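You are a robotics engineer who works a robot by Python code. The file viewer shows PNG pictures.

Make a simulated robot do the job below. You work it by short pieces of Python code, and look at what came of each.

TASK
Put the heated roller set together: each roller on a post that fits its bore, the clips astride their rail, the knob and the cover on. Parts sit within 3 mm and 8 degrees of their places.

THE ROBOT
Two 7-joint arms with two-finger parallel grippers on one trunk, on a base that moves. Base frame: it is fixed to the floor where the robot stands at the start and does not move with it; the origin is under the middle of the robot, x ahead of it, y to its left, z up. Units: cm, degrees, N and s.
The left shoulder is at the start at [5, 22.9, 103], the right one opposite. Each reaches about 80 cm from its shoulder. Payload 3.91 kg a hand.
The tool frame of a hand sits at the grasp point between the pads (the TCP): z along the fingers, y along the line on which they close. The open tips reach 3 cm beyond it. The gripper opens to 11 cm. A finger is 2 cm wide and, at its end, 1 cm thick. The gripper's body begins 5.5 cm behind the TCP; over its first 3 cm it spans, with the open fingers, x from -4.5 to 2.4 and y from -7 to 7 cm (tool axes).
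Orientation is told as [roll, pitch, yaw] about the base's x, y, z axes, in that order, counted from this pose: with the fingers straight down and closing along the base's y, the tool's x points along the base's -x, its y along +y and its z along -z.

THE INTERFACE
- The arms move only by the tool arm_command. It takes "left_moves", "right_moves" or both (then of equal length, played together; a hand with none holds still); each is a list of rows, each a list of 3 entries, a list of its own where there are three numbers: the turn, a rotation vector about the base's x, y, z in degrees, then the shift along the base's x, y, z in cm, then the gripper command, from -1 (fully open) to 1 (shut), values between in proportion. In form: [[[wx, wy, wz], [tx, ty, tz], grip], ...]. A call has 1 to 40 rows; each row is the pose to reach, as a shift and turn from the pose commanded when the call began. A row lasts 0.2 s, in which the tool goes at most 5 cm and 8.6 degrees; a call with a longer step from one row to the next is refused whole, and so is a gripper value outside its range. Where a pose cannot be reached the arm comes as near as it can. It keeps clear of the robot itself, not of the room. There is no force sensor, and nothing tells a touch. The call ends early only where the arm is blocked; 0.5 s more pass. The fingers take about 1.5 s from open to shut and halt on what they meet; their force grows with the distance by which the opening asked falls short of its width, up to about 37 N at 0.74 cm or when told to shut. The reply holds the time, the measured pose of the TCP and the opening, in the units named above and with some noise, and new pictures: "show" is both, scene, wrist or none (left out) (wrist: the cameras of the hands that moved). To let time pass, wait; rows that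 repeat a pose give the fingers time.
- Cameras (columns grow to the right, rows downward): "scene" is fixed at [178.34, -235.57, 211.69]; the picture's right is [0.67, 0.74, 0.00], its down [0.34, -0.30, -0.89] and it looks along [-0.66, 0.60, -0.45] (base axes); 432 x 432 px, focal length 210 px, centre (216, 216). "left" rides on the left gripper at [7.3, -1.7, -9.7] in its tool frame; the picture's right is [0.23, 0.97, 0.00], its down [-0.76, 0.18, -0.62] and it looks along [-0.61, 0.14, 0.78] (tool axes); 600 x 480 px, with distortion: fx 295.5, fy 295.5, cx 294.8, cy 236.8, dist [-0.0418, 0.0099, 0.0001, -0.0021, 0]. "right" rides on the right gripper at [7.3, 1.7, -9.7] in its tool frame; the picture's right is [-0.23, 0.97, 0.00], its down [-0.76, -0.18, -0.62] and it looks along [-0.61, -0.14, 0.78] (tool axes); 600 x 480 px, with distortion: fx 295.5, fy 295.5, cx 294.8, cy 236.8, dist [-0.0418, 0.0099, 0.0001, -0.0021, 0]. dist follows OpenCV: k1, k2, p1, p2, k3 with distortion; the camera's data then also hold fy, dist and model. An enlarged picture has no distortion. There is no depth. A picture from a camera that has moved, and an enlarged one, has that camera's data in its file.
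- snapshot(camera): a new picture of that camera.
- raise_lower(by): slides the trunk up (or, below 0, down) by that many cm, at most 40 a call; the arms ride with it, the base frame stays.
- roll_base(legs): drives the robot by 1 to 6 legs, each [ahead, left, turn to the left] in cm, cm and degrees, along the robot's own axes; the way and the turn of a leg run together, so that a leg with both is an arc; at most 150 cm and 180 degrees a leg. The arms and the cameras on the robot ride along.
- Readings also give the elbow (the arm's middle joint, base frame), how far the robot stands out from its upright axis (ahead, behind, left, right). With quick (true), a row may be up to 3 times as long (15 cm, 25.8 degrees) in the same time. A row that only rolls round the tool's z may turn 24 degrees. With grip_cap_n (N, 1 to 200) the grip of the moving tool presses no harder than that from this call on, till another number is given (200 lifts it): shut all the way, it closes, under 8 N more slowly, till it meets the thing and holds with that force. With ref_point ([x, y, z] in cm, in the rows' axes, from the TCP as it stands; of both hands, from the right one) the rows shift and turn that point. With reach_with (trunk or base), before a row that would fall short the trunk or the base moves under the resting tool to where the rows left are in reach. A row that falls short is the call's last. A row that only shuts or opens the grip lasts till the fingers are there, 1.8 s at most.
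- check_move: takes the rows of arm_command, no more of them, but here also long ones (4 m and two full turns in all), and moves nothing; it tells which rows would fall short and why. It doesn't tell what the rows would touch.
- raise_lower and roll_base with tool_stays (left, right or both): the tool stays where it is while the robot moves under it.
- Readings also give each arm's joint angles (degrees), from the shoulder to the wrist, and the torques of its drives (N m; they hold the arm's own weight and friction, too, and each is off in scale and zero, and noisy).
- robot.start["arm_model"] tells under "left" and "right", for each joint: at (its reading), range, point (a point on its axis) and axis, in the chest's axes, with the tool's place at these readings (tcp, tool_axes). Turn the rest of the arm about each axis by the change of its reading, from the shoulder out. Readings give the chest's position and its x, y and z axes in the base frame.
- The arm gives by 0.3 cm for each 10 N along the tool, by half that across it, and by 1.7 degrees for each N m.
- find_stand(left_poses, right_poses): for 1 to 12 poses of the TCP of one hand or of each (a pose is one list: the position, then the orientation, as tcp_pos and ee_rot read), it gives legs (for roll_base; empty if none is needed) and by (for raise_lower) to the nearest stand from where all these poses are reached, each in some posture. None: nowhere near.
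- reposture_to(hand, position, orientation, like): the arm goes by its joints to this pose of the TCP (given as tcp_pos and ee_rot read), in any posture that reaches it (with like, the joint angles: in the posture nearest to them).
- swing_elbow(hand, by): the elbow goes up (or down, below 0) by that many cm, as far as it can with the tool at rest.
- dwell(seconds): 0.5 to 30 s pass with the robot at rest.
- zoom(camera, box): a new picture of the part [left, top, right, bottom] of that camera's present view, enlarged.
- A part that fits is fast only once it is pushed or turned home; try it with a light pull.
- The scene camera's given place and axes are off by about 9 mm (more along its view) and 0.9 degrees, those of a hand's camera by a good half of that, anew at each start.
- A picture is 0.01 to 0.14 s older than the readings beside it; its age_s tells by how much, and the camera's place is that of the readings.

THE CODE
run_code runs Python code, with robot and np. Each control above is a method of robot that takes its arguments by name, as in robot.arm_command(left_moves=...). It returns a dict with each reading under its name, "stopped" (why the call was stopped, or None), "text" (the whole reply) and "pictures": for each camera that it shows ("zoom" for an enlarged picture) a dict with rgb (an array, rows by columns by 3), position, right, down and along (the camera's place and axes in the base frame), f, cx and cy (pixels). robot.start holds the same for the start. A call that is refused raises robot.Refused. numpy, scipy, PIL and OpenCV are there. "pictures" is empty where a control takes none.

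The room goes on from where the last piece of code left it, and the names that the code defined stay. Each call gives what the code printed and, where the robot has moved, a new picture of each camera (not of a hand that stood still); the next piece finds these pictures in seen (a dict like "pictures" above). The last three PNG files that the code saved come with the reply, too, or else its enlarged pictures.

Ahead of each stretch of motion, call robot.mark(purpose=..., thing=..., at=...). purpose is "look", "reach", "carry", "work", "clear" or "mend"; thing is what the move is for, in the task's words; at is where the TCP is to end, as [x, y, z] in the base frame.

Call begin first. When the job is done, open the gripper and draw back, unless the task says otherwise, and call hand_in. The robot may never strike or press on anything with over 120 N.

Request:
begin()

```text
The code runs in /workdir/runs/start0.
t: 0.0
left_tcp_pos: [47.6, 12.13, 116.92]
left_ee_rot: [0.0, 0.0, 0.1]
left_grip_width: 10.96
left_joint angles: [129.8, 17.8, -94.4, 59.5, 120.3, -115.2, 47.3]
left_joint torques: [18.78, 0.4, 3.61, -2.05, 0.04, 0.05, -0.04]
left_elbow: [28.31, 30.43, 121.93]
right_tcp_pos: [33.28, -11.59, 122.66]
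right_ee_rot: [0.0, 0.0, 0.0]
right_grip_width: 10.97
right_joint angles: [149.0, 25.8, -97.9, 80.3, -38.4, 115.2, -117.2]
right_joint torques: [8.64, -0.44, 3.36, -4.06, 0.02, -0.01, -0.01]
right_elbow: [20.14, -34.45, 127.55]
trunk travel left (down, up): [-25.0, 25.3]
robot x, y, heading: [-0.28, -0.31, 0.3]
stands out: [52.5, 29.5, 37.0, 41.3]
chest position: [0.04, -0.01, 103.02]
chest axes: [[1.0, 0.0, 0.0], [0.0, 1.0, 0.0], [0.0, 0.0, 1.0]]
at 0 s; pictures: scene, right, left
```

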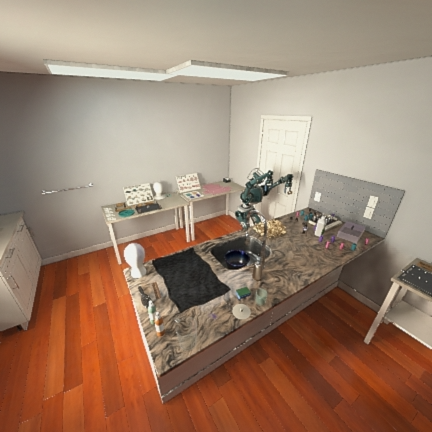

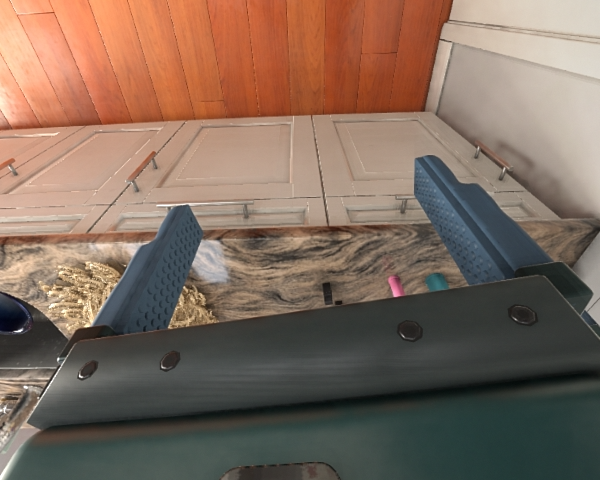

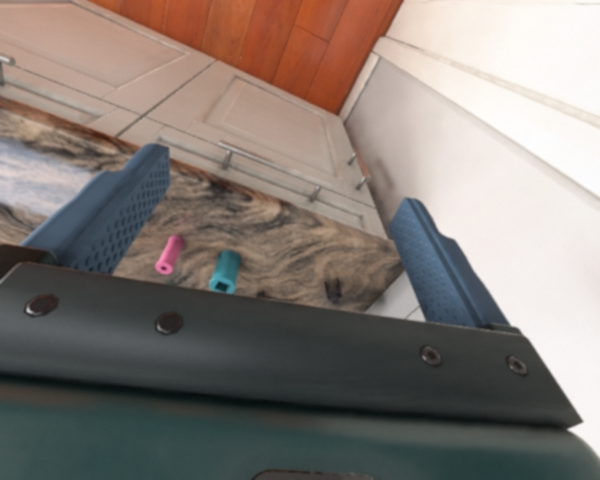

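```python
print(robot.start.keys())
print(robot.start['text'])
print(robot.start['arm_model'])
for k,p in robot.start['pictures'].items():
    print(k,{a:b for a,b in p.items() if a!='rgb'})
r=robot.zoom(camera='scene',box=[290,190,390,290])
print(r['text'])
z1=r['pictures']['zoom']
print({a:b for a,b in z1.items() if a!='rgb'}, z1['rgb'].shape)
r=robot.zoom(camera='scene',box=[220,150,400,330])
r=robot.zoom(camera='scene',box=[305,200,377,272])
```

```text
dict_keys(['stopped', 'text', 't', 'left_tcp_pos', 'left_ee_rot', 'left_grip_width', 'left_joint angles', 'left_joint torques', 'left_elbow', 'right_tcp_pos', 'right_ee_rot', 'right_grip_width', 'right_joint angles', 'right_joint torques', 'right_elbow', 'trunk travel left (down, up)', 'robot x, y, heading', 'stands out', 'chest position', 'chest axes', 'pictures', 'arm_model'])
t: 0.0
left_tcp_pos: [47.6, 12.13, 116.92]
left_ee_rot: [0.0, 0.0, 0.1]
left_grip_width: 10.96
left_joint angles: [129.8, 17.8, -94.4, 59.5, 120.3, -115.2, 47.3]
left_joint torques: [18.78, 0.4, 3.61, -2.05, 0.04, 0.05, -0.04]
left_elbow: [28.31, 30.43, 121.93]
right_tcp_pos: [33.28, -11.59, 122.66]
right_ee_rot: [0.0, 0.0, 0.0]
right_grip_width: 10.97
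right_joint angles: [149.0, 25.8, -97.9, 80.3, -38.4, 115.2, -117.2]
right_joint torques: [8.64, -0.44, 3.36, -4.06, 0.02, -0.01, -0.01]
right_elbow: [20.14, -34.45, 127.55]
trunk travel left (down, up): [-25.0, 25.3]
robot x, y, heading: [-0.28, -0.31, 0.3]
stands out: [52.5, 29.5, 37.0, 41.3]
chest position: [0.04, -0.01, 103.02]
chest axes: [[1.0, 0.0, 0.0], [0.0, 1.0, 0.0], [0.0, 0.0, 1.0]]
{'left': {'at': [129.75, 17.77, -94.41, 59.53, 120.29, -115.17, 47.26], 'range': [[-66.0, 170.0], [-23.0, 147.0], [-147.0, 147.0], [2.0, 144.0], [-164.0, 164.0], [-115.0, 115.0], [-172.0, 172.0]], 'point': [[5.0, 16.46, 0.0], [5.0, 22.9, 0.0], [11.81, 25.74, 5.66], [28.26, 30.46, 19.15], [35.14, 25.58, 24.15], [47.7, 12.05, 32.83], [47.7, 12.04, 27.33]], 'axis': [[0.0, -1.0, 0.0], [-0.6395, 0.0, 0.7688], [-0.7321, -0.3053, -0.6089], [0.6195, 0.0733, -0.7816], [-0.6153, 0.6636, -0.4255], [-0.7333, -0.6799, 0.0002], [0.0, 0.0004, 1.0]], 'slides': [False, False, False, False, False, False, False], 'tcp': [47.7, 12.04, 13.83], 'tool_axes': [[-1.0, -0.0016, 0.0], [-0.0016, 1.0, -0.0004], [0.0, -0.0004, -1.0]]}, 'right': {'at': [148.96, 25.83, -97.86, 80.28, -38.38, 115.16, -117.17], 'range': [[-66.0, 170.0], [-23.0, 147.0], [-147.0, 147.0], [2.0, 144.0], [-164.0, 164.0], [-115.0, 115.0], [-172.0, 172.0]], 'point': [[5.0, -16.46, 0.0], [5.0, -22.9, 0.0], [9.32, -26.95, 7.17], [20.07, -34.62, 24.5], [24.84, -28.05, 30.01], [33.27, -11.63, 38.68], [33.27, -11.63, 33.18]], 'axis': [[0.0, -1.0, 0.0], [0.8568, 0.0, -0.5157], [0.4642, -0.4357, 0.7712], [-0.818, 0.1231, 0.5619], [0.4133, 0.8052, 0.4252], [-0.8897, 0.4566, 0.0], [0.0, 0.0, -1.0]], 'slides': [False, False, False, False, False, False, False], 'tcp': [33.27, -11.63, 19.68], 'tool_axes': [[-1.0, 0.0, 0.0], [0.0, 1.0, 0.0], [0.0, 0.0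, -1.0]]}}
scene {'position': array([ 178.34, -235.57,  211.69]), 'right': array([0.6684, 0.7438, 0.    ]), 'down': array([ 0.3374, -0.3032, -0.8912]), 'along': array([-0.6629,  0.5956, -0.4536]), 'f': 209.6, 'cx': 216.0, 'cy': 216.0, 'age_s': 0.047}
right {'position': array([ 25.93,  -9.88, 132.4 ]), 'right': array([ 2.279e-01,  9.736e-01, -8.000e-04]), 'down': array([ 0.7613, -0.1777,  0.6236]), 'along': array([ 0.607 , -0.1427, -0.7818]), 'f': 295.5, 'cx': 294.8, 'cy': 236.8, 'fy': 295.5, 'dist': array([-0.0418,  0.0099,  0.0001, -0.0021,  0.    ]), 'model': 'radial', 'age_s': 0.033}
left {'position': array([ 40.3 ,  10.41, 126.42]), 'right': array([-2.276e-01,  9.738e-01,  5.000e-04]), 'down': array([0.7614, 0.1777, 0.6235]), 'along': array([ 0.607 ,  0.1424, -0.7818]), 'f': 295.5, 'cx': 294.8, 'cy': 236.8, 'fy': 295.5, 'dist': array([-0.0418,  0.0099,  0.0001, -0.0021,  0.    ]), 'model': 'radial', 'age_s': 0.043}
4.32 times; it has an f, cx and cy of its own
{'position': array([ 178.34, -235.57,  211.69]), 'right': array([0.6684, 0.7438, 0.    ]), 'down': array([ 0.3374, -0.3032, -0.8912]), 'along': array([-0.6629,  0.5956, -0.4536]), 'f': 905.7, 'cx': -319.7, 'cy': 112.3, 'age_s': 0.047} (432, 432, 3)
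at 0 s; pictures: 002_zoom.png, 003_zoom.png, 004_zoom.png
```

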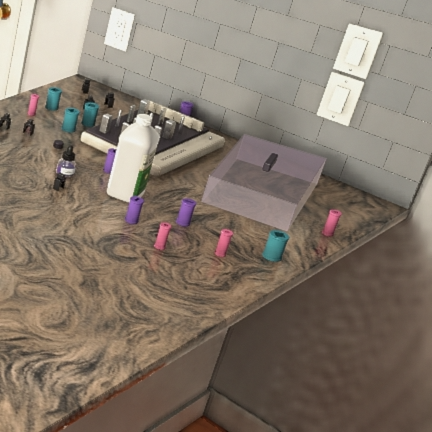

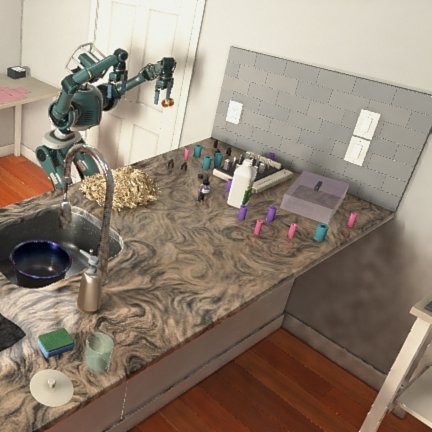

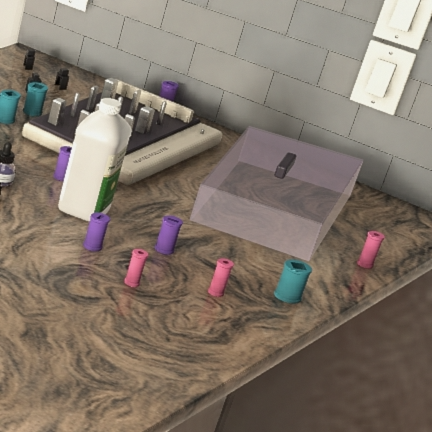

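```python
from PIL import Image
import cv2
def save(p,name,scale=1,box=None):
    a=p['rgb'] if isinstance(p,dict) else p
    if box is not None: a=a[box[1]:box[3],box[0]:box[2]]
    if scale!=1: a=cv2.resize(a,None,fx=scale,fy=scale,interpolation=cv2.INTER_CUBIC)
    Image.fromarray(a).save(name)
Z={}
for n,b in {'a':[278,195,350,267],'b':[312,200,384,272],'c':[285,200,325,240]}.items():
    Z[n]=robot.zoom(camera='scene',box=b)['pictures']['zoom']
    save(Z[n],f'z{n}.png',2.3)
    print({a:b for a,b in Z[n].items() if a!='rgb'})
```

```text
{'position': array([ 178.34, -235.57,  211.69]), 'right': array([0.6684, 0.7438, 0.    ]), 'down': array([ 0.3374, -0.3032, -0.8912]), 'along': array([-0.6629,  0.5956, -0.4536]), 'f': 1257.9, 'cx': -372.0, 'cy': 126.0, 'age_s': 0.047}
{'position': array([ 178.34, -235.57,  211.69]), 'right': array([0.6684, 0.7438, 0.    ]), 'down': array([ 0.3374, -0.3032, -0.8912]), 'along': array([-0.6629,  0.5956, -0.4536]), 'f': 1257.9, 'cx': -576.0, 'cy': 96.0, 'age_s': 0.047}
{'position': array([ 178.34, -235.57,  211.69]), 'right': array([0.6684, 0.7438, 0.    ]), 'down': array([ 0.3374, -0.3032, -0.8912]), 'along': array([-0.6629,  0.5956, -0.4536]), 'f': 2264.1, 'cx': -745.2, 'cy': 172.8, 'age_s': 0.047}
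at 0 s; pictures: za.png, zb.png, zc.png
```

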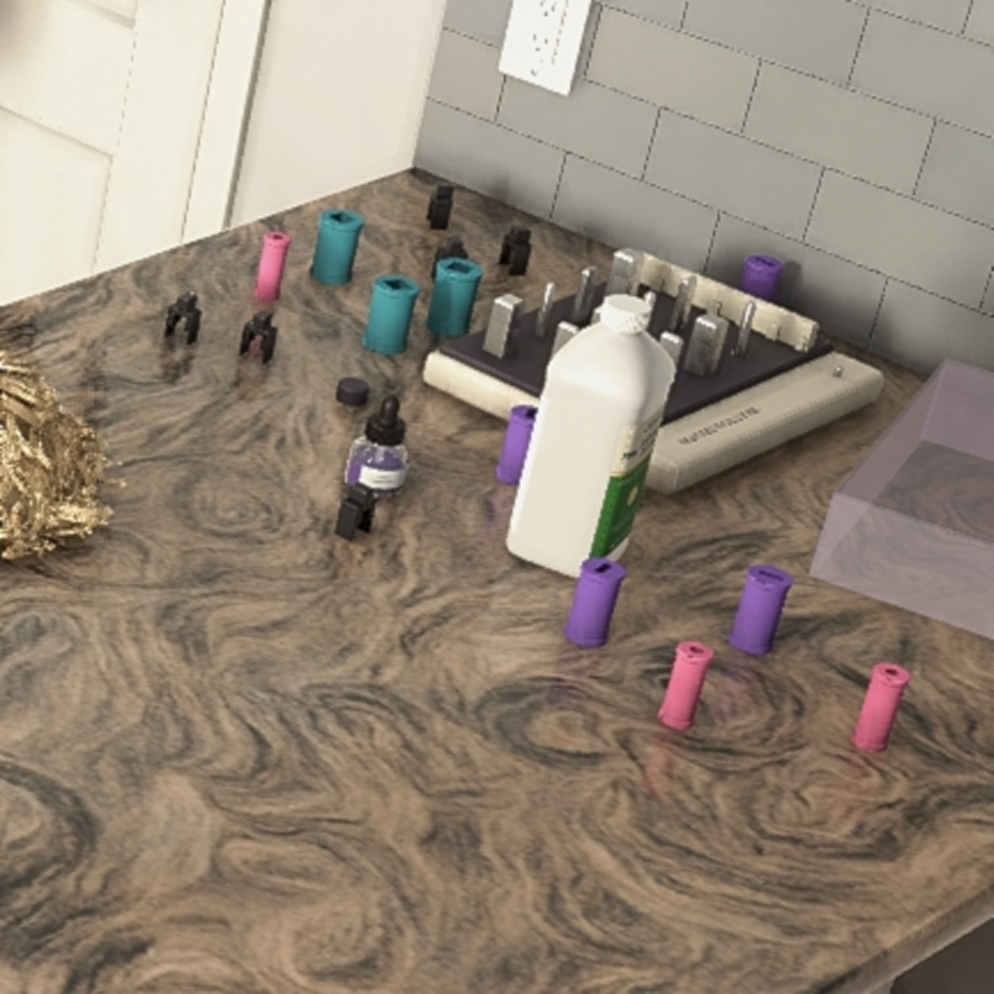

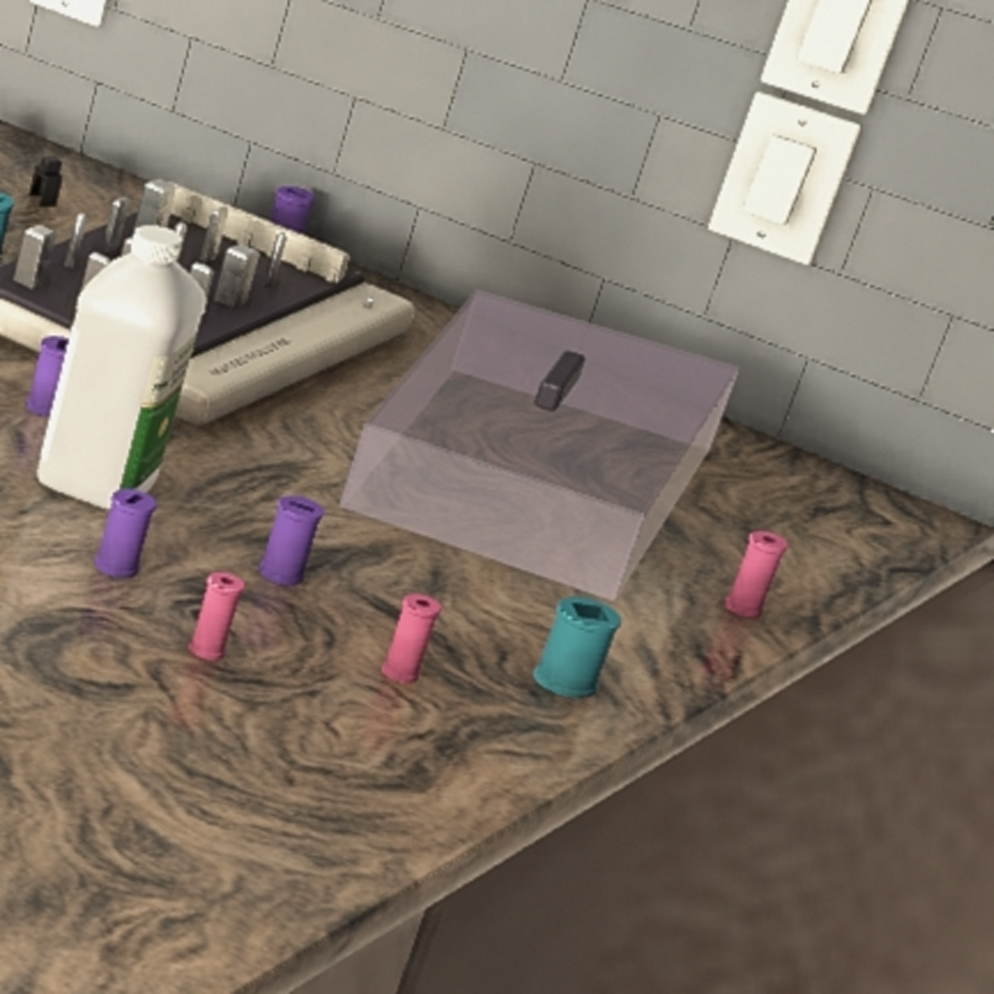

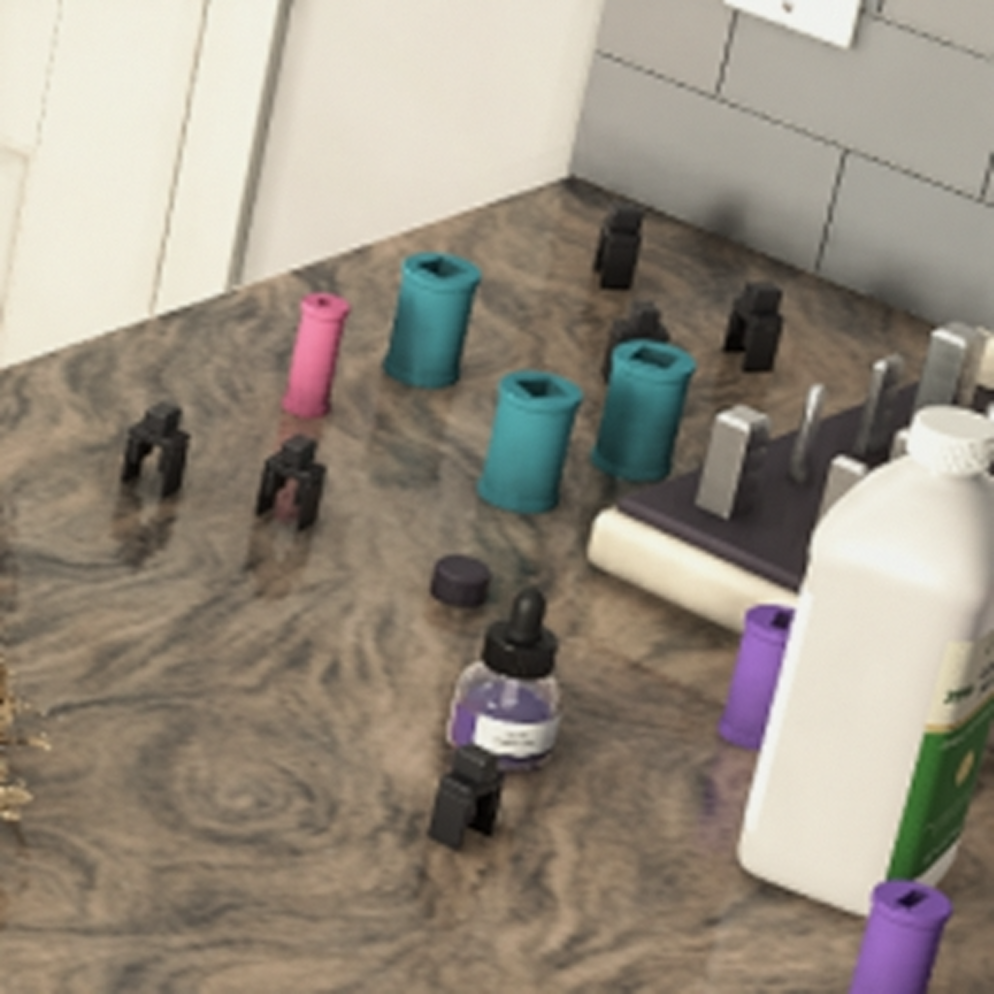

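```python
from scipy.spatial.transform import Rotation as Rot
def ray(p,u,v):
    if 'dist' in p and p.get('dist') is not None:
        K=np.array([[p['f'],0,p['cx']],[0,p.get('fy',p['f']),p['cy']],[0,0,1]])
        x,y=cv2.undistortPoints(np.array([[[u,v]]],float),K,np.array(p['dist'],float))[0,0]
    else:
        x,y=(u-p['cx'])/p['f'],(v-p['cy'])/p['f']
    d=np.array(p['along'])+x*np.array(p['right'])+y*np.array(p['down'])
    return np.array(p['position'],float),d/np.linalg.norm(d)
def onz(p,u,v,z):
    o,d=ray(p,u,v); return o+d*(z-o[2])/d[2]
def tri(rays):
    A=np.zeros((3,3));b=np.zeros(3)
    for o,d in rays:
        M=np.eye(3)-np.outer(d,d);A+=M;b+=M@o
    X=np.linalg.solve(A,b)
    return X,[float(np.linalg.norm(np.cross(X-o,d))) for o,d in rays]
def proj(p,X):
    X=np.atleast_2d(X)-np.array(p['position'])
    c=np.stack([X@p['right'],X@p['down'],X@p['along']],1)
    x,y=c[:,0]/c[:,2],c[:,1]/c[:,2]
    if 'dist' in p and p.get('dist') is not None:
        k1,k2,p1,p2,k3=p['dist'];r2=x*x+y*y;f=1+k1*r2+k2*r2*r2+k3*r2**3
        x,y=x*f+2*p1*x*y+p2*(r2+2*x*x),y*f+p1*(r2+2*y*y)+2*p2*x*y
    return np.stack([p['f']*x+p['cx'],p['f']*y+p['cy']],1)
S=robot.start['pictures']
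zl=robot.zoom(camera='left',box=[130,200,380,330])['pictures']['zoom']; save(zl,'zl.png',1.5)
zr=robot.zoom(camera='right',box=[300,240,480,330])['pictures']['zoom']; save(zr,'zr.png',1.5)
print(zl['rgb'].shape,zr['rgb'].shape)
s=2.3
print('pink top',tri([ray(Z['c'],324/s,303/s),ray(S['left'],164,268)]))
print('teal top',tri([ray(Z['c'],441/s,268/s),ray(S['left'],222,286)]))
print('pink bot',tri([ray(Z['c'],307/s,405/s),ray(S['left'],177,241),ray(S['right'],394,281)]))
print('pink bot LR',tri([ray(S['left'],177,241),ray(S['right'],394,281)]))
```

```text
(479, 600, 3) (479, 600, 3)
pink top (array([71.77711285, -0.94377815, 97.15785457]), [0.6426812688298928, 0.6426812688298736])
teal top (array([73.61859893,  7.1940409 , 97.20764778]), [0.5716340762740943, 0.5716340762740927])
pink bot (array([72.05905076, -0.83245588, 91.70916924]), [0.9287154896379602, 0.26134363164411073, 0.7721336587508643])
pink bot LR (array([71.93617159, -0.5342226 , 92.36664469]), [0.3157055589048398, 0.31570555890486607])
at 0 s; pictures: zl.png, zr.png
```

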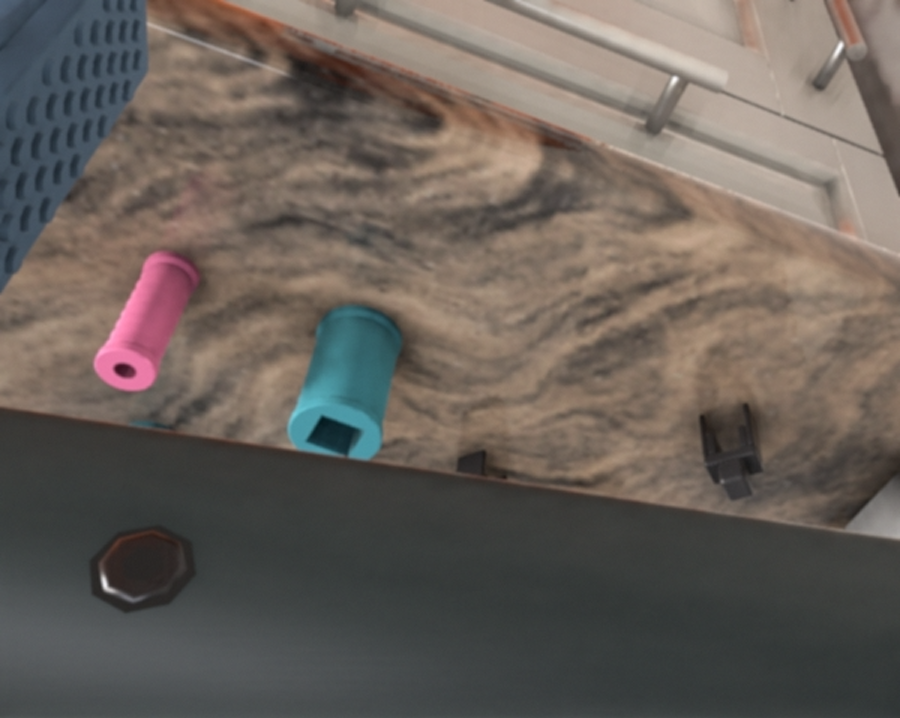

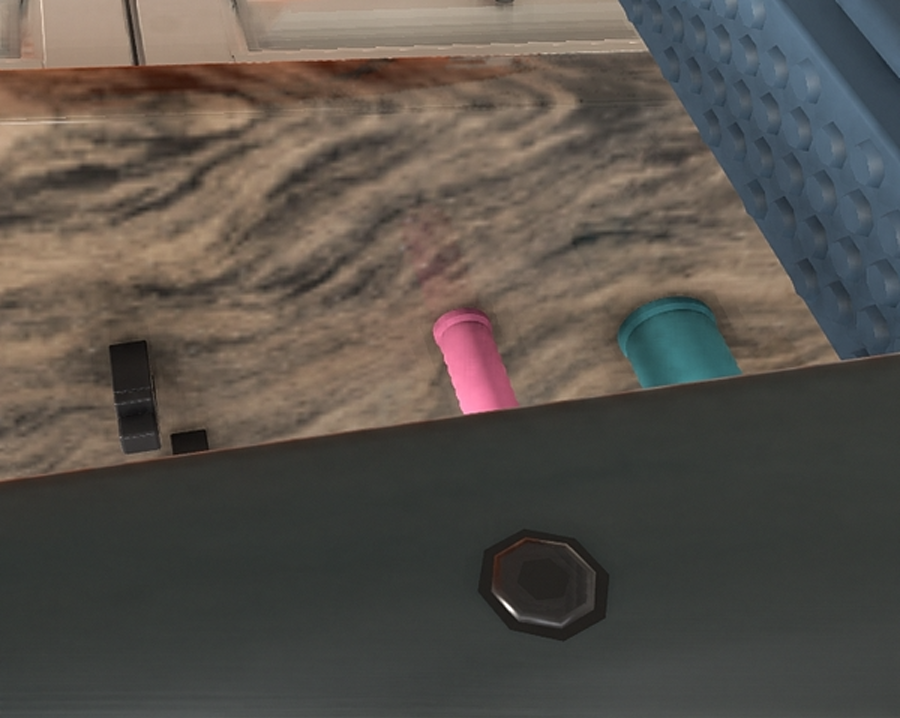

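```python
s=2.3
def A(u,v,z,k='a'): return np.round(onz(Z[k],u/s,v/s,z),1)
for zc in (90.8,):
  zt=zc+6.3
  print('rollers tops')
  for n,(u,v) in dict(P1=(277,238),T1=(340,217),T2=(397,285),T3=(458,266),V1=(762,262),V2=(526,413),V3=(603,567),V4=(769,574),P2=(694,650),P3=(890,671)).items(): print(n,A(u,v,zt))
  for n,(u,v) in dict(T4=(588,610),P4=(767,540)).items(): print(n,A(u,v,zt,'b'))
  print('bottoms')
  for n,(u,v) in dict(P1=(267,294),T1=(332,275),T2=(385,343),T3=(449,326),V3=(587,636),V4=(751,643),P2=(677,719),P3=(871,742)).items(): print(n,A(u,v,zc))
  print('clips')
  for n,(u,v) in dict(C1=(181,337),C2=(257,356),C3=(439,223),C4=(513,269),C5=(448,282),C6=(354,528),knob=(352,397),drop=(377,485),bottle=(567,548)).items(): print(n,A(u,v,zc))
  print('corner',A(415,168,zc),'edge',A(0,305,zc),'far corner',A(993,533,zc,'b'),A(250,975,zc,'b'))
  print('base',A(425,380,zc),A(668,492,zc),A(882,395,zc))
  print('deck',A(440,347,zc+3.5),A(832,345,zc+3.5),A(665,420,zc+3.5),'pin',A(838,375,zc+3))
  print('rail',A(640,255,zc+7),A(815,325,zc+7))
  print('cover bottom',A(343,505,zc,'b'),A(614,598,zc,'b'),A(453,372,zc,'b'),A(705,448,zc,'b'))
  for h in (7,8,9): print('cover top',h,A(366,424,zc+h,'b'),A(643,513,zc+h,'b'),A(476,291,zc+h,'b'),A(738,369,zc+h,'b'))
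  for h in (18,20,22): print('bottle top',h,A(626,305,zc+h))
  print('wig',A(110,480,zc),A(0,555,zc))
```

```text
rollers tops
P1 [71.7 -2.  97.1]
T1 [73.3  6.4 97.1]
T2 [83.5 -2.9 97.1]
T3 [85.3  4.7 97.1]
V1 [103.   25.6  97.1]
V2 [101.6 -16.9  97.1]
V3 [115.9 -35.4  97.1]
V4 [124.5 -27.3  97.1]
P2 [125.  -41.5  97.1]
P3 [135.2 -34.   97.1]
T4 [143.3 -26.5  97.1]
P4 [148.8  -7.2  97.1]
bottoms
P1 [71.2 -0.7 90.8]
T1 [73.3  7.4 90.8]
T2 [83.1 -1.8 90.8]
T3 [85.4  5.6 90.8]
V3 [115.9 -34.9  90.8]
V4 [124.5 -26.7  90.8]
P2 [124.9 -40.6  90.8]
P3 [135.3 -33.3  90.8]
clips
C1 [ 70.4 -14.2  90.8]
C2 [ 76.8 -12.5  90.8]
C3 [74.6 25.6 90.8]
C4 [84.  21.1 90.8]
C5 [81.2 14.  90.8]
C6 [ 96.7 -33.3  90.8]
knob [ 86.1 -13.3  90.8]
drop [ 94.7 -25.7  90.8]
bottle [109.4 -23.7  90.8]
corner [66.9 36.1 90.8] edge [ 56.1 -20.9  90.8] far corner [158.3  19.2  90.8] [141.1 -73.2  90.8]
base [88.8 -5.7 90.8] [111.   -9.2  90.8] [116.4  21.   90.8]
deck [89.4 -5.7 94.3] [111.8  19.8  94.3] [107.9  -4.2  94.3] pin [114.   15.5  93.8]
rail [95.7 17.4 97.8] [111.4  14.9  97.8]
cover bottom [123.7 -13.4  90.8] [142.1 -11.8  90.8] [121.7  15.   90.8] [139.7  16.9  90.8]
cover top 7 [123.5 -13.   97.8] [141.8 -11.2  97.8] [121.1  16.4  97.8] [139.8  17.7  97.8]
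cover top 8 [124.  -14.9  98.8] [142.2 -13.2  98.8] [121.6  14.1  98.8] [140.1  15.5  98.8]
cover top 9 [124.5 -16.9  99.8] [142.5 -15.2  99.8] [122.1  11.9  99.8] [140.5  13.3  99.8]
bottle top 18 [106.8 -16.7 108.8]
bottle top 20 [108.1 -20.9 110.8]
bottle top 22 [109.5 -25.2 112.8]
wig [ 79.8 -41.1  90.8] [ 80.3 -57.7  90.8]
at 0 s; pictures: none, as the robot has not moved
```

```python
for n,b in {'r':[225,160,305,240],'room':[100,140,432,432],'far':[290,220,432,362]}.items():
    Z[n]=robot.zoom(camera='scene',box=b)['pictures']['zoom']
    save(Z[n],f'z{n}.png',2.3)
    print({a:b for a,b in Z[n].items() if a!='rgb'},Z[n]['rgb'].shape)
```

```text
{'position': array([ 178.34, -235.57,  211.69]), 'right': array([0.6684, 0.7438, 0.    ]), 'down': array([ 0.3374, -0.3032, -0.8912]), 'along': array([-0.6629,  0.5956, -0.4536]), 'f': 1132.1, 'cx': -48.6, 'cy': 302.4, 'age_s': 0.047} (432, 432, 3)
{'position': array([ 178.34, -235.57,  211.69]), 'right': array([0.6684, 0.7438, 0.    ]), 'down': array([ 0.3374, -0.3032, -0.8912]), 'along': array([-0.6629,  0.5956, -0.4536]), 'f': 272.8, 'cx': 150.9, 'cy': 150.9, 'age_s': 0.047} (432, 432, 3)
{'position': array([ 178.34, -235.57,  211.69]), 'right': array([0.6684, 0.7438, 0.    ]), 'down': array([ 0.3374, -0.3032, -0.8912]), 'along': array([-0.6629,  0.5956, -0.4536]), 'f': 637.8, 'cx': -225.1, 'cy': -12.2, 'age_s': 0.047} (432, 432, 3)
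at 0 s; pictures: zr.png, zroom.png, zfar.png
```

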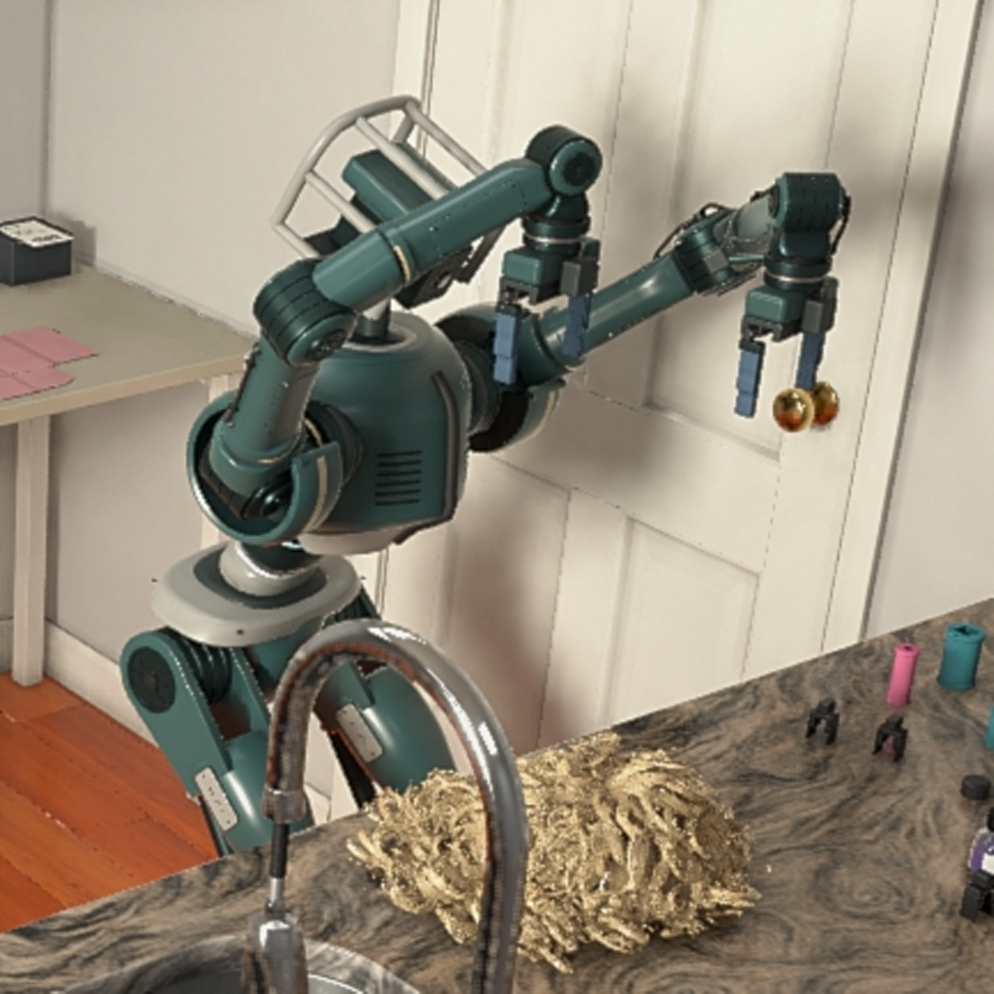

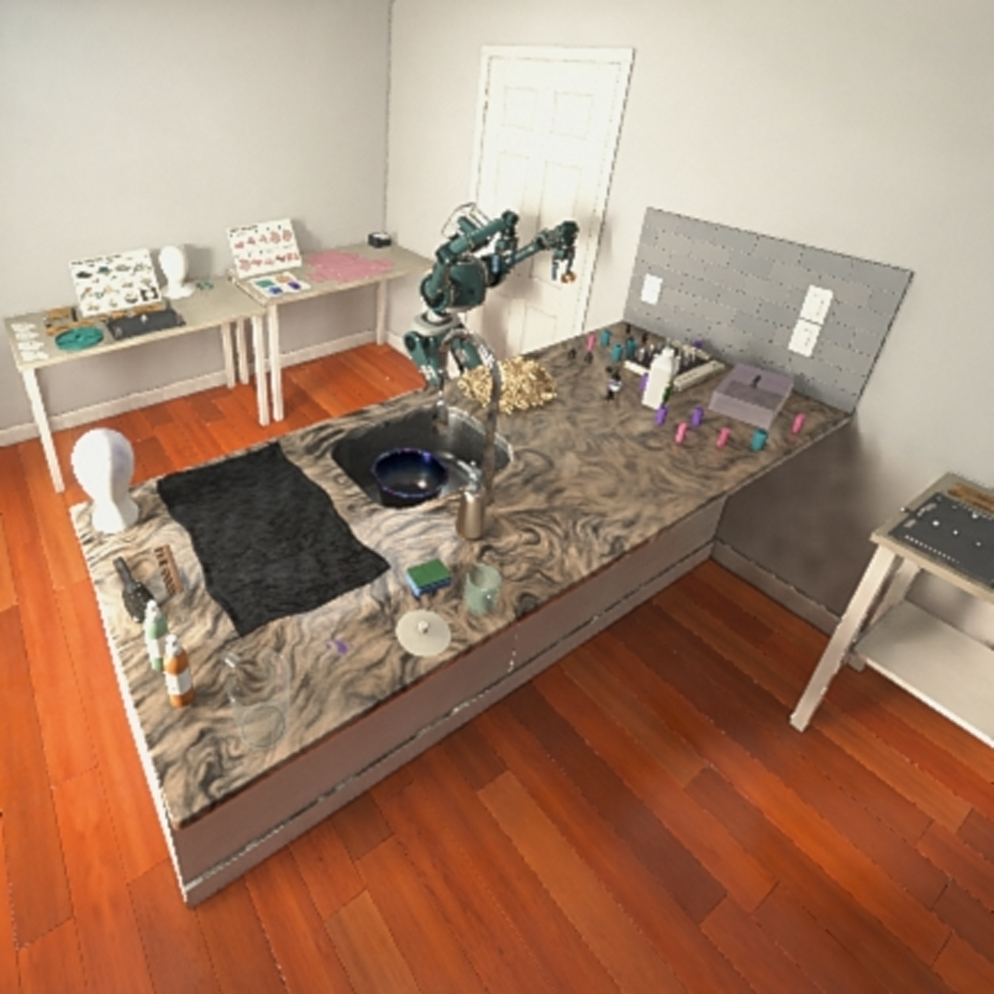

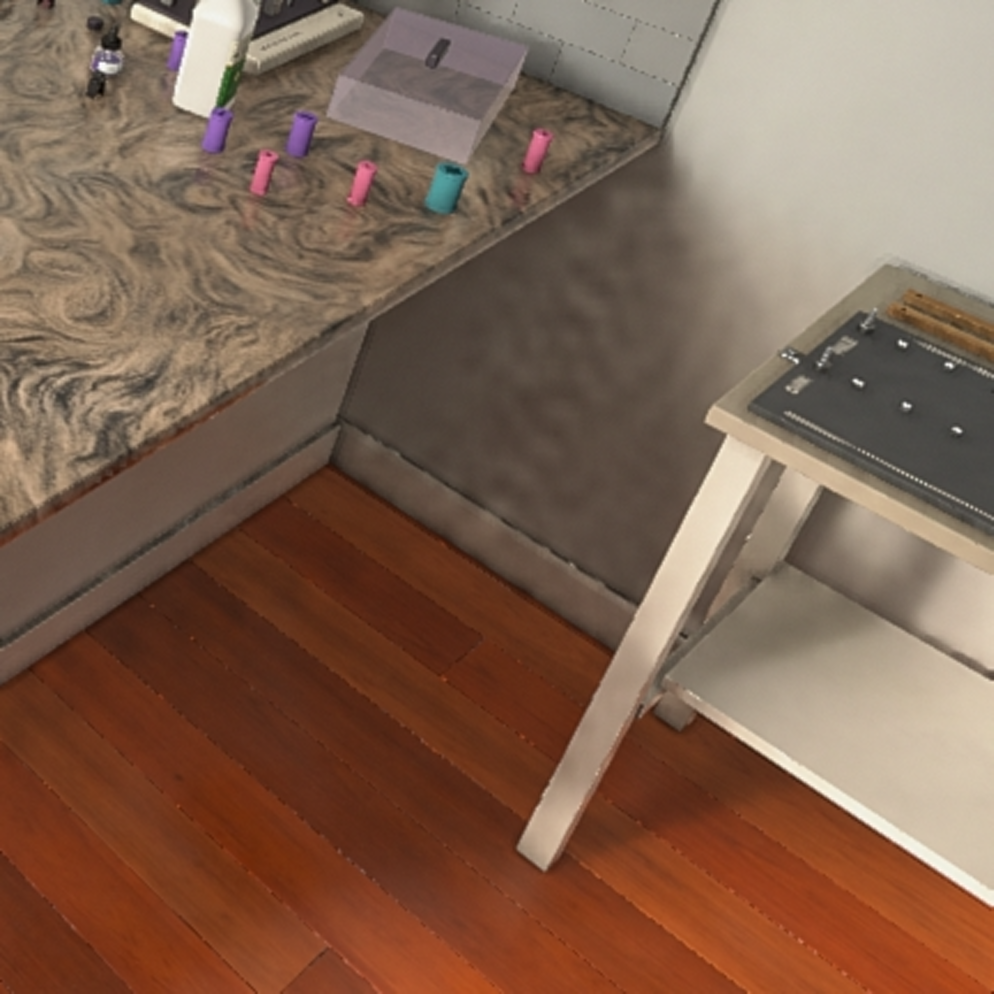

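```python
TH=np.radians(-10.5)
def uv(P):
    P=np.asarray(P,float);c,s_=np.cos(TH),np.sin(TH)
    Q=P.copy();Q[...,0]=c*P[...,0]+s_*P[...,1];Q[...,1]=-s_*P[...,0]+c*P[...,1];return Q
def xy(Q):
    Q=np.asarray(Q,float);c,s_=np.cos(TH),np.sin(TH)
    P=Q.copy();P[...,0]=c*Q[...,0]-s_*Q[...,1];P[...,1]=s_*Q[...,0]+c*Q[...,1];return P
def B(u,v,z,k): return np.round(uv(onz(Z[k],u/2.3,v/2.3,z)),1)
print('counter corners',[B(*p,90.8,'room') for p in [(69,508),(178,825),(852,413),(625,320)]])
print('cab floor',B(190,908,0,'room'),B(712,557,0,'room'),B(330,465,0,'far'),B(0,685,0,'far'),B(610,650,0,'far'))
print('side table legs',B(545,870,0,'far'),B(517,850,0,'far'),B(680,730,0,'far'))
for h in (75,80,85,90): print(h,B(707,412,h,'far'),B(888,258,h,'far'))
print('back tables',B(58,490,0,'room'),B(265,425,0,'room'),B(280,420,0,'room'),B(232,387,0,'room'),B(383,345,0,'room'))
sc=S['scene']
print('left cabinet',[np.round(uv(onz(sc,*p,0)),1) for p in [(27,330),(42,268),(0,335),(45,263)]])
print('camera',uv(sc['position']))
# door knob: on plane v=44
def onv(p,u,v,v0):
    o,d=ray(p,u,v);o=uv(o);d=uv(d);return np.round(o+d*(v0-o[1])/d[1],1)
print('doorknob',onv(Z['r'],793/2.3,410/2.3,43),onv(Z['r'],793/2.3,410/2.3,45))
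def ony(p,u,v,y0):
    o,d=ray(p,u,v);return np.round(o+d*(y0-o[1])/d[1],1)
print('hip',ony(Z['r'],152/2.3,680/2.3,-18),'chest front',ony(Z['r'],455/2.3,500/2.3,0),'pelvis',ony(Z['r'],345/2.3,605/2.3,0),'thigh',ony(Z['r'],300/2.3,820/2.3,-12),ony(Z['r'],455/2.3,760/2.3,12))
print('rtcp px',proj(Z['r'],[33.28,-11.59,122.66])*2.3,'ltcp',proj(Z['r'],[47.6,12.1,116.9])*2.3)
AM=robot.start['arm_model']
def fk(hand,q,full=False):
    m=AM[hand];T=np.eye(4);pts=[];axs=[]
    for i in range(7):
        a=np.array(m['axis'][i]);a=a/np.linalg.norm(a);p=np.array(m['point'][i])
        pts.append(T[:3,:3]@p+T[:3,3]);axs.append(T[:3,:3]@a)
        R=Rot.from_rotvec(a*np.radians(q[i]-m['at'][i])).as_matrix()
        M=np.eye(4);M[:3,:3]=R;M[:3,3]=p-R@p;T=T@M
    pos=T[:3,:3]@np.array(m['tcp'])+T[:3,3];Rm=T[:3,:3]@np.array(m['tool_axes']).T
    return (pos,Rm,np.array(pts),np.array(axs)) if full else (pos,Rm)
for h in ('left','right'):
    p,Rm,pts,axs=fk(h,[0]*7,True);print(h,np.round(p,1),np.round(Rm,2),np.round(pts,1),np.round(axs,2))
```

```text
counter corners [array([  60.2, -194.5,   90.8]), array([ 153.6, -193.3,   90.8]), array([152. ,  49.7,  90.8]), array([59.3, 49.2, 90.8])]
cab floor [ 126.  -192.4    0. ] [126.1  49.2   0. ] [125.9  47.7   0. ] [125.6 -43.7   0. ] [174.2  48.2   0. ]
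side table legs [187.5  -0.4   0. ] [183.8  -0.7   0. ] [187.2  41.5   0. ]
75 [178.7  10.6  75. ] [178.   70.2  75. ]
80 [180.2   2.9  80. ] [179.5  60.4  80. ]
85 [181.6  -4.7  85. ] [180.9  50.5  85. ]
90 [183.1 -12.4  90. ] [182.4  40.7  90. ]
back tables [ -75.9 -193.4    0. ] [-74.5 -77.6   0. ] [-74.7 -67.6   0. ] [-126.6  -77.5    0. ] [-125.4   42.5    0. ]
left cabinet [array([ -11.9, -296.9,    0. ]), array([-126. , -293.9,    0. ]), array([ -19.6, -320.2,   -0. ]), array([-137.8, -291.2,    0. ])]
camera [ 218.28290296 -199.12547496  211.69      ]
doorknob [ 27.1  43.  102.2] [ 25.5  45.  101.3]
hip [-14.8 -18.   66.7] chest front [14.5  0.  94.9] pelvis [ 0.1  0.  76.5] thigh [  5.2 -12.   52.9] [10.3 12.  54.7]
rtcp px [[559.9305242  333.70489326]] ltcp [[797.8558456  369.27746803]]
left [  5.   22.9 -80. ] [[-1.  0.  0.]
 [ 0.  1.  0.]
 [-0.  0. -1.]] [[  5.   16.5   0. ]
 [  5.   22.9   0. ]
 [  5.   22.9  -9.3]
 [  7.   22.9 -31. ]
 [  5.   22.9 -40.6]
 [  5.   22.9 -61. ]
 [  5.   22.9 -66.5]] [[ 0. -1.  0.]
 [ 1.  0.  0.]
 [-0. -0.  1.]
 [-0. -1. -0.]
 [-0. -0.  1.]
 [-0. -1. -0.]
 [-0. -0.  1.]]
right [  5.  -22.9 -80. ] [[-1.  0. -0.]
 [ 0.  1. -0.]
 [ 0. -0. -1.]] [[  5.  -16.5   0. ]
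 [  5.  -22.9   0. ]
 [  5.  -22.9  -9.3]
 [  7.  -22.9 -31. ]
 [  5.  -22.9 -40.6]
 [  5.  -22.9 -61. ]
 [  5.  -22.9 -66.5]] [[ 0. -1.  0.]
 [-1.  0.  0.]
 [-0.  0. -1.]
 [ 0. -1. -0.]
 [-0.  0. -1.]
 [-0. -1.  0.]
 [-0. -0. -1.]]
at 0 s; pictures: none, as the robot has not moved
```

```python
def P(u,v,z,r=0,p=0,yaw=0):
    q=xy([u,v,z]);return [float(q[0]),float(q[1]),float(z),r,p,yaw-10.5]
try:
    r=robot.find_stand(left_poses=[P(107,34.5,103),P(71,12,99),P(69,39,96),P(101,-15,96),P(109,36,98)])
    print(r)
except Exception as e: print('E',e)
try:
    r=robot.check_move(left_moves=[[[0,0,0],[10,0,-20],-1]])
    print(r)
except Exception as e: print('E',e)
print([m for m in dir(robot) if not m.startswith('_')])
```

```text
{'stopped': None, 'text': 'legs: None\nby: None', 'legs': None, 'by': None, 'pictures': {}}
{'stopped': None, 'text': 'every row is in reach', 'every row is in reach': '', 'pictures': {}}
['Refused', 'start']
at 0 s; pictures: scene
```

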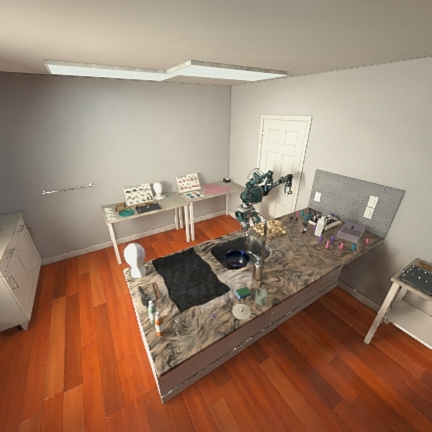

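```python
def stand_uv(r):
    if r['legs'] is None: return None
    x=y=h=0
    for a,l,t in r['legs']:
        x+=a*np.cos(np.radians(h))-l*np.sin(np.radians(h)); y+=a*np.sin(np.radians(h))+l*np.cos(np.radians(h)); h+=t
    return np.round(uv([x,y,0])[:2],1),round(h+10.5,1),r['by'],r['legs']
for pose in [P(71,12,99),P(85,12,99),P(93,20,103),P(100,20,103),P(107,20,103),P(107,34.5,103),P(120,-13,98),P(146,0,98)]:
    for hand in('left','right'):
        r=robot.find_stand(**{hand+'_poses':[pose]})
        print(np.round(uv(pose[:3]),1),hand,stand_uv(r))
```

```text
[71. 12. 99.] left (array([ 24.9, -10.6]), 10.5, 0.0, [[22.5, -15.0, 0.0]])
[71. 12. 99.] right (array([20.8, 11.5]), 10.5, 0.0, [[22.5, 7.5, 0.0]])
[85. 12. 99.] left (array([30.9, -1.9]), -4.5, 10.0, [[30.0, -7.5, 0.0], [0.0, 0.0, -15.0]])
[85. 12. 99.] right (array([28.1, 12.8]), 25.5, 0.0, [[30.0, 7.5, 0.0], [0.0, 0.0, 15.0]])
[ 93.  20. 103.] left (array([30.9, -1.9]), -19.5, 20.0, [[30.0, -7.5, 0.0], [0.0, 0.0, -30.0]])
[ 93.  20. 103.] right (array([29.5,  5.5]), 70.5, 0.0, [[30.0, 0.0, 0.0], [0.0, 0.0, 60.0]])
[100.  20. 103.] left (array([30.9, -1.9]), -49.5, 20.0, [[30.0, -7.5, 0.0], [0.0, 0.0, -60.0]])
[100.  20. 103.] right (array([28.1, 12.8]), 70.5, 20.0, [[30.0, 7.5, 0.0], [0.0, 0.0, 60.0]])
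[107.  20. 103.] left (array([30.9, -1.9]), -49.5, 20.0, [[30.0, -7.5, 0.0], [0.0, 0.0, -60.0]])
[107.  20. 103.] right (array([28.1, 12.8]), 70.5, 20.0, [[30.0, 7.5, 0.0], [0.0, 0.0, 60.0]])
[107.   34.5 103. ] left None
[107.   34.5 103. ] right None
[120. -13.  98.] left None
[120. -13.  98.] right None
[146.   0.  98.] left None
[146.   0.  98.] right None
at 0 s; pictures: scene
```

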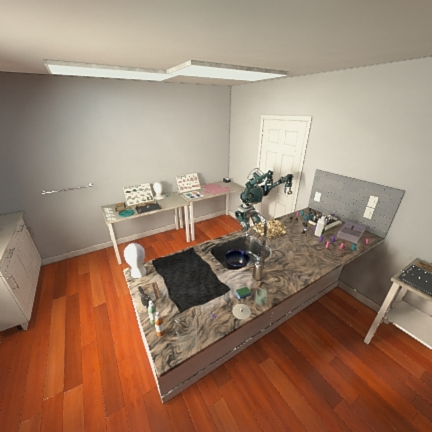

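```python
import time
def probe(x,y,h,reach=58.5,z=104):
    c,s_=np.cos(np.radians(h)),np.sin(np.radians(h))
    ps={}
    for hand,sg in(('left',1),('right',-1)):
        a,l=5+reach,22.9*sg
        ps[hand+'_poses']=[[x+c*a-s_*l,y+s_*a+c*l,z,0,0,h]]
    r=robot.find_stand(**ps)
    return np.round(uv([x,y,0])[:2],1),stand_uv(r)
t0=time.time()
for h in (0,-15,-30):
    for x,y in [(30,-15),(30,-22.5),(30,-30),(37.5,0),(37.5,-7.5),(37.5,-22.5),(45,0),(45,-15)]:
        print(h,probe(x,y,h))
print(time.time()-t0)
R_=S['right']
print('floor/cab',[np.round(uv(onz(R_,*p,0)),1) for p in [(310,115),(180,120),(425,110)]])
print('edge',[np.round(uv(onz(R_,*p,91)),1) for p in [(310,231),(230,234),(420,228)]])
print('top row',[np.round(onz(R_,c,0,0),1) for c in (200,250,300,350,400)])
```

```text
0 (array([32.2, -9.3]), None)
0 (array([ 33.6, -16.7]), None)
0 (array([ 35., -24.]), None)
0 (array([36.9,  6.8]), None)
0 (array([38.2, -0.5]), None)
0 (array([ 41. , -15.3]), None)
0 (array([44.2,  8.2]), None)
0 (array([47. , -6.5]), None)
-15 (array([32.2, -9.3]), None)
-15 (array([ 33.6, -16.7]), None)
-15 (array([ 35., -24.]), None)
-15 (array([36.9,  6.8]), None)
-15 (array([38.2, -0.5]), None)
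-15 (array([ 41. , -15.3]), None)
-15 (array([44.2,  8.2]), None)
-15 (array([47. , -6.5]), None)
-30 (array([32.2, -9.3]), None)
-30 (array([ 33.6, -16.7]), None)
-30 (array([ 35., -24.]), None)
-30 (array([36.9,  6.8]), None)
-30 (array([38.2, -0.5]), None)
-30 (array([ 41. , -15.3]), None)
-30 (array([44.2,  8.2]), None)
-30 (array([47. , -6.5]), None)
8.895781755447388
floor/cab [array([65.6, -0.2,  0. ]), array([ 64.9, -57.3,   0. ]), array([65.3, 49.6,  0. ])]
edge [array([59.1, -3.8, 91. ]), array([ 59.1, -18.1,  91. ]), array([59.3, 15.6, 91. ])]
top row [array([ 16.3, -42.1,   0. ]), array([ 20.5, -24.9,   0. ]), array([24.5, -7.6,  0. ]), array([28.5,  9.7,  0. ]), array([32.3, 27.2,  0. ])]
at 0 s; pictures: scene
```

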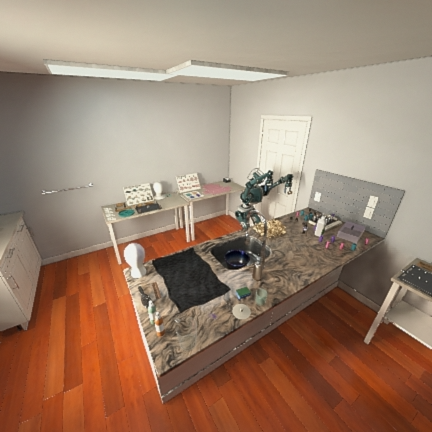

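```python
for x,y,h in [(22.5,-15,0),(0,30,0),(0,-30,0),(-30,0,180),(0,-45,-90),(0,30,90)]:
    for reach in (52,56,58):
        print((x,y,h),reach,probe(x,y,h,reach))
```

```text
(22.5, -15, 0) 52 (array([ 24.9, -10.6]), (array([29.5,  5.5]), 10.5, 10.0, [[30.0, 0.0, 0.0]]))
(22.5, -15, 0) 56 (array([ 24.9, -10.6]), (array([30.9, -1.9]), 10.5, 20.0, [[30.0, -7.5, 0.0]]))
(22.5, -15, 0) 58 (array([ 24.9, -10.6]), (array([30.9, -1.9]), 10.5, 20.0, [[30.0, -7.5, 0.0]]))
(0, 30, 0) 52 (array([-5.5, 29.5]), (array([13.4, 10.1]), 10.5, 0.0, [[15.0, 7.5, 0.0]]))
(0, 30, 0) 56 (array([-5.5, 29.5]), (array([12. , 17.5]), 10.5, 0.0, [[15.0, 15.0, 0.0]]))
(0, 30, 0) 58 (array([-5.5, 29.5]), (array([20.8, 11.5]), 10.5, 0.0, [[22.5, 7.5, 0.0]]))
(0, -30, 0) 52 (array([  5.5, -29.5]), (array([16.1, -4.6]), 10.5, 0.0, [[15.0, -7.5, 0.0]]))
(0, -30, 0) 56 (array([  5.5, -29.5]), (array([ 17.5, -12. ]), 10.5, 0.0, [[15.0, -15.0, 0.0]]))
(0, -30, 0) 58 (array([  5.5, -29.5]), (array([23.5, -3.3]), 10.5, 0.0, [[22.5, -7.5, 0.0]]))
(-30, 0, 180) 52 (array([-29.5,  -5.5]), None)
(-30, 0, 180) 56 (array([-29.5,  -5.5]), None)
(-30, 0, 180) 58 (array([-29.5,  -5.5]), None)
(0, -45, -90) 52 (array([  8.2, -44.2]), (array([ 15. , -81.1]), 10.5, 10.0, [[0.0, -82.5, 0.0]]))
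(0, -45, -90) 56 (array([  8.2, -44.2]), (array([ 16.4, -88.5]), 10.5, 0.0, [[0.0, -90.0, 0.0]]))
(0, -45, -90) 58 (array([  8.2, -44.2]), (array([ 16.4, -88.5]), 10.5, 0.0, [[0.0, -90.0, 0.0]]))
(0, 30, 90) 52 (array([-5.5, 29.5]), None)
(0, 30, 90) 56 (array([-5.5, 29.5]), None)
(0, 30, 90) 58 (array([-5.5, 29.5]), None)
at 0 s; pictures: scene
```

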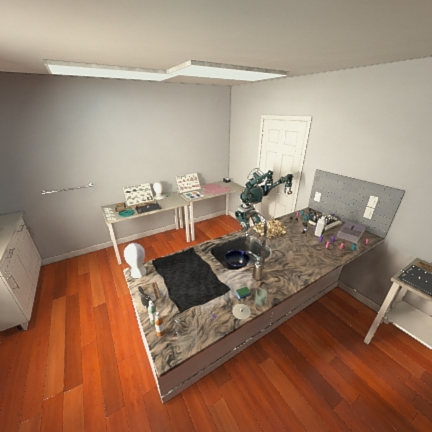

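```python
for h in (0,-15,-30):
    for x,y in [(30,-22.5),(30,-30),(30,-37.5),(30,-45),(30,-60),(37.5,7.5),(37.5,0),(37.5,-7.5)]:
        print(h,(x,y),probe(x,y,h,54))
```

```text
0 (30, -22.5) (array([ 33.6, -16.7]), (array([30.9, -1.9]), 10.5, 20.0, [[30.0, -7.5, 0.0]]))
0 (30, -30) (array([ 35., -24.]), None)
0 (30, -37.5) (array([ 36.3, -31.4]), None)
0 (30, -45) (array([ 37.7, -38.8]), None)
0 (30, -60) (array([ 40.4, -53.5]), None)
0 (37.5, 7.5) (array([35.5, 14.2]), None)
0 (37.5, 0) (array([36.9,  6.8]), None)
0 (37.5, -7.5) (array([38.2, -0.5]), None)
-15 (30, -22.5) (array([ 33.6, -16.7]), None)
-15 (30, -30) (array([ 35., -24.]), None)
-15 (30, -37.5) (array([ 36.3, -31.4]), None)
-15 (30, -45) (array([ 37.7, -38.8]), None)
-15 (30, -60) (array([ 40.4, -53.5]), None)
-15 (37.5, 7.5) (array([35.5, 14.2]), None)
-15 (37.5, 0) (array([36.9,  6.8]), None)
-15 (37.5, -7.5) (array([38.2, -0.5]), None)
-30 (30, -22.5) (array([ 33.6, -16.7]), (array([ 30.3, -40.1]), -19.5, 20.0, [[22.5, -45.0, 0.0], [0.0, 0.0, -30.0]]))
-30 (30, -30) (array([ 35., -24.]), (array([ 30.3, -40.1]), -19.5, 20.0, [[22.5, -45.0, 0.0], [0.0, 0.0, -30.0]]))
-30 (30, -37.5) (array([ 36.3, -31.4]), (array([ 30.3, -40.1]), -19.5, 20.0, [[22.5, -45.0, 0.0], [0.0, 0.0, -30.0]]))
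-30 (30, -45) (array([ 37.7, -38.8]), None)
-30 (30, -60) (array([ 40.4, -53.5]), None)
-30 (37.5, 7.5) (array([35.5, 14.2]), (array([30.9, -1.9]), -19.5, 20.0, [[30.0, -7.5, 0.0], [0.0, 0.0, -30.0]]))
-30 (37.5, 0) (array([36.9,  6.8]), (array([30.9, -1.9]), -19.5, 20.0, [[30.0, -7.5, 0.0], [0.0, 0.0, -30.0]]))
-30 (37.5, -7.5) (array([38.2, -0.5]), None)
at 0 s; pictures: scene
```

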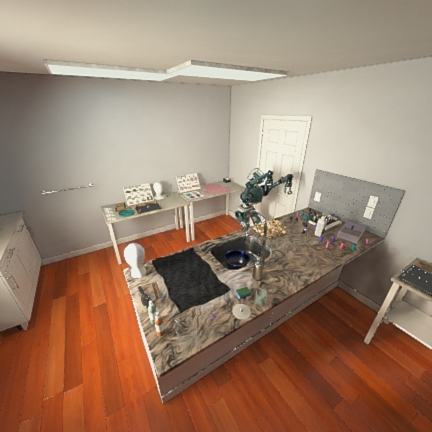

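```python
def RPY(e):
    return Rot.from_euler('xyz',e,degrees=True).as_matrix()@np.diag([-1.,1,-1])
def toRPY(R):
    return Rot.from_matrix(R@np.diag([-1.,1,-1])).as_euler('xyz',degrees=True)
def show(r,keys=None):
    for k in keys or ['stopped','t','left_tcp_pos','left_ee_rot','left_grip_width','left_joint angles','left_elbow','right_tcp_pos','right_ee_rot','right_joint angles','right_elbow','robot x, y, heading','stands out','chest position']:
        if k in r: print(k,r[k])
r=robot.snapshot(camera='left');print(r['text']);print(r.keys())
robot.mark(purpose='reach',thing='heated roller set',at=[47.6,12.1,116.9])
r=robot.raise_lower(by=24,tool_stays='both');print(r['text']);last=r
Z['r2']=robot.zoom(camera='scene',box=[225,150,315,240])['pictures']['zoom'];save(Z['r2'],'zr.png',2.3)
```

```text
taken
dict_keys(['stopped', 'text', 'taken', 'pictures'])
t: 4.0
left_tcp_pos: [47.75, 11.98, 116.66]
left_ee_rot: [0.0, 0.0, 0.1]
left_grip_width: 10.96
left_joint angles: [111.4, 30.6, -103.3, 92.9, 108.2, -87.2, 59.8]
left_joint torques: [20.08, -0.19, 5.3, -1.61, 0.09, -0.07, -0.07]
left_elbow: [31.0, 36.65, 136.48]
right_tcp_pos: [33.32, -11.49, 122.56]
right_ee_rot: [0.0, 0.0, 0.0]
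right_grip_width: 10.97
right_joint angles: [134.4, 37.0, -108.8, 120.4, -55.0, 82.1, -105.0]
right_joint torques: [9.9, -1.43, 5.03, -3.8, 0.11, 0.07, -0.03]
right_elbow: [23.95, -39.97, 144.36]
trunk travel left (down, up): [-49.0, 1.3]
robot x, y, heading: [-0.28, -0.31, 0.3]
stands out: [52.3, 29.5, 43.7, 46.7]
chest position: [-0.04, -0.04, 126.97]
chest axes: [[1.0, 0.0, 0.0001], [0.0, 1.0, 0.0], [-0.0001, 0.0, 1.0]]
at 4 s; pictures: scene, zr.png
```

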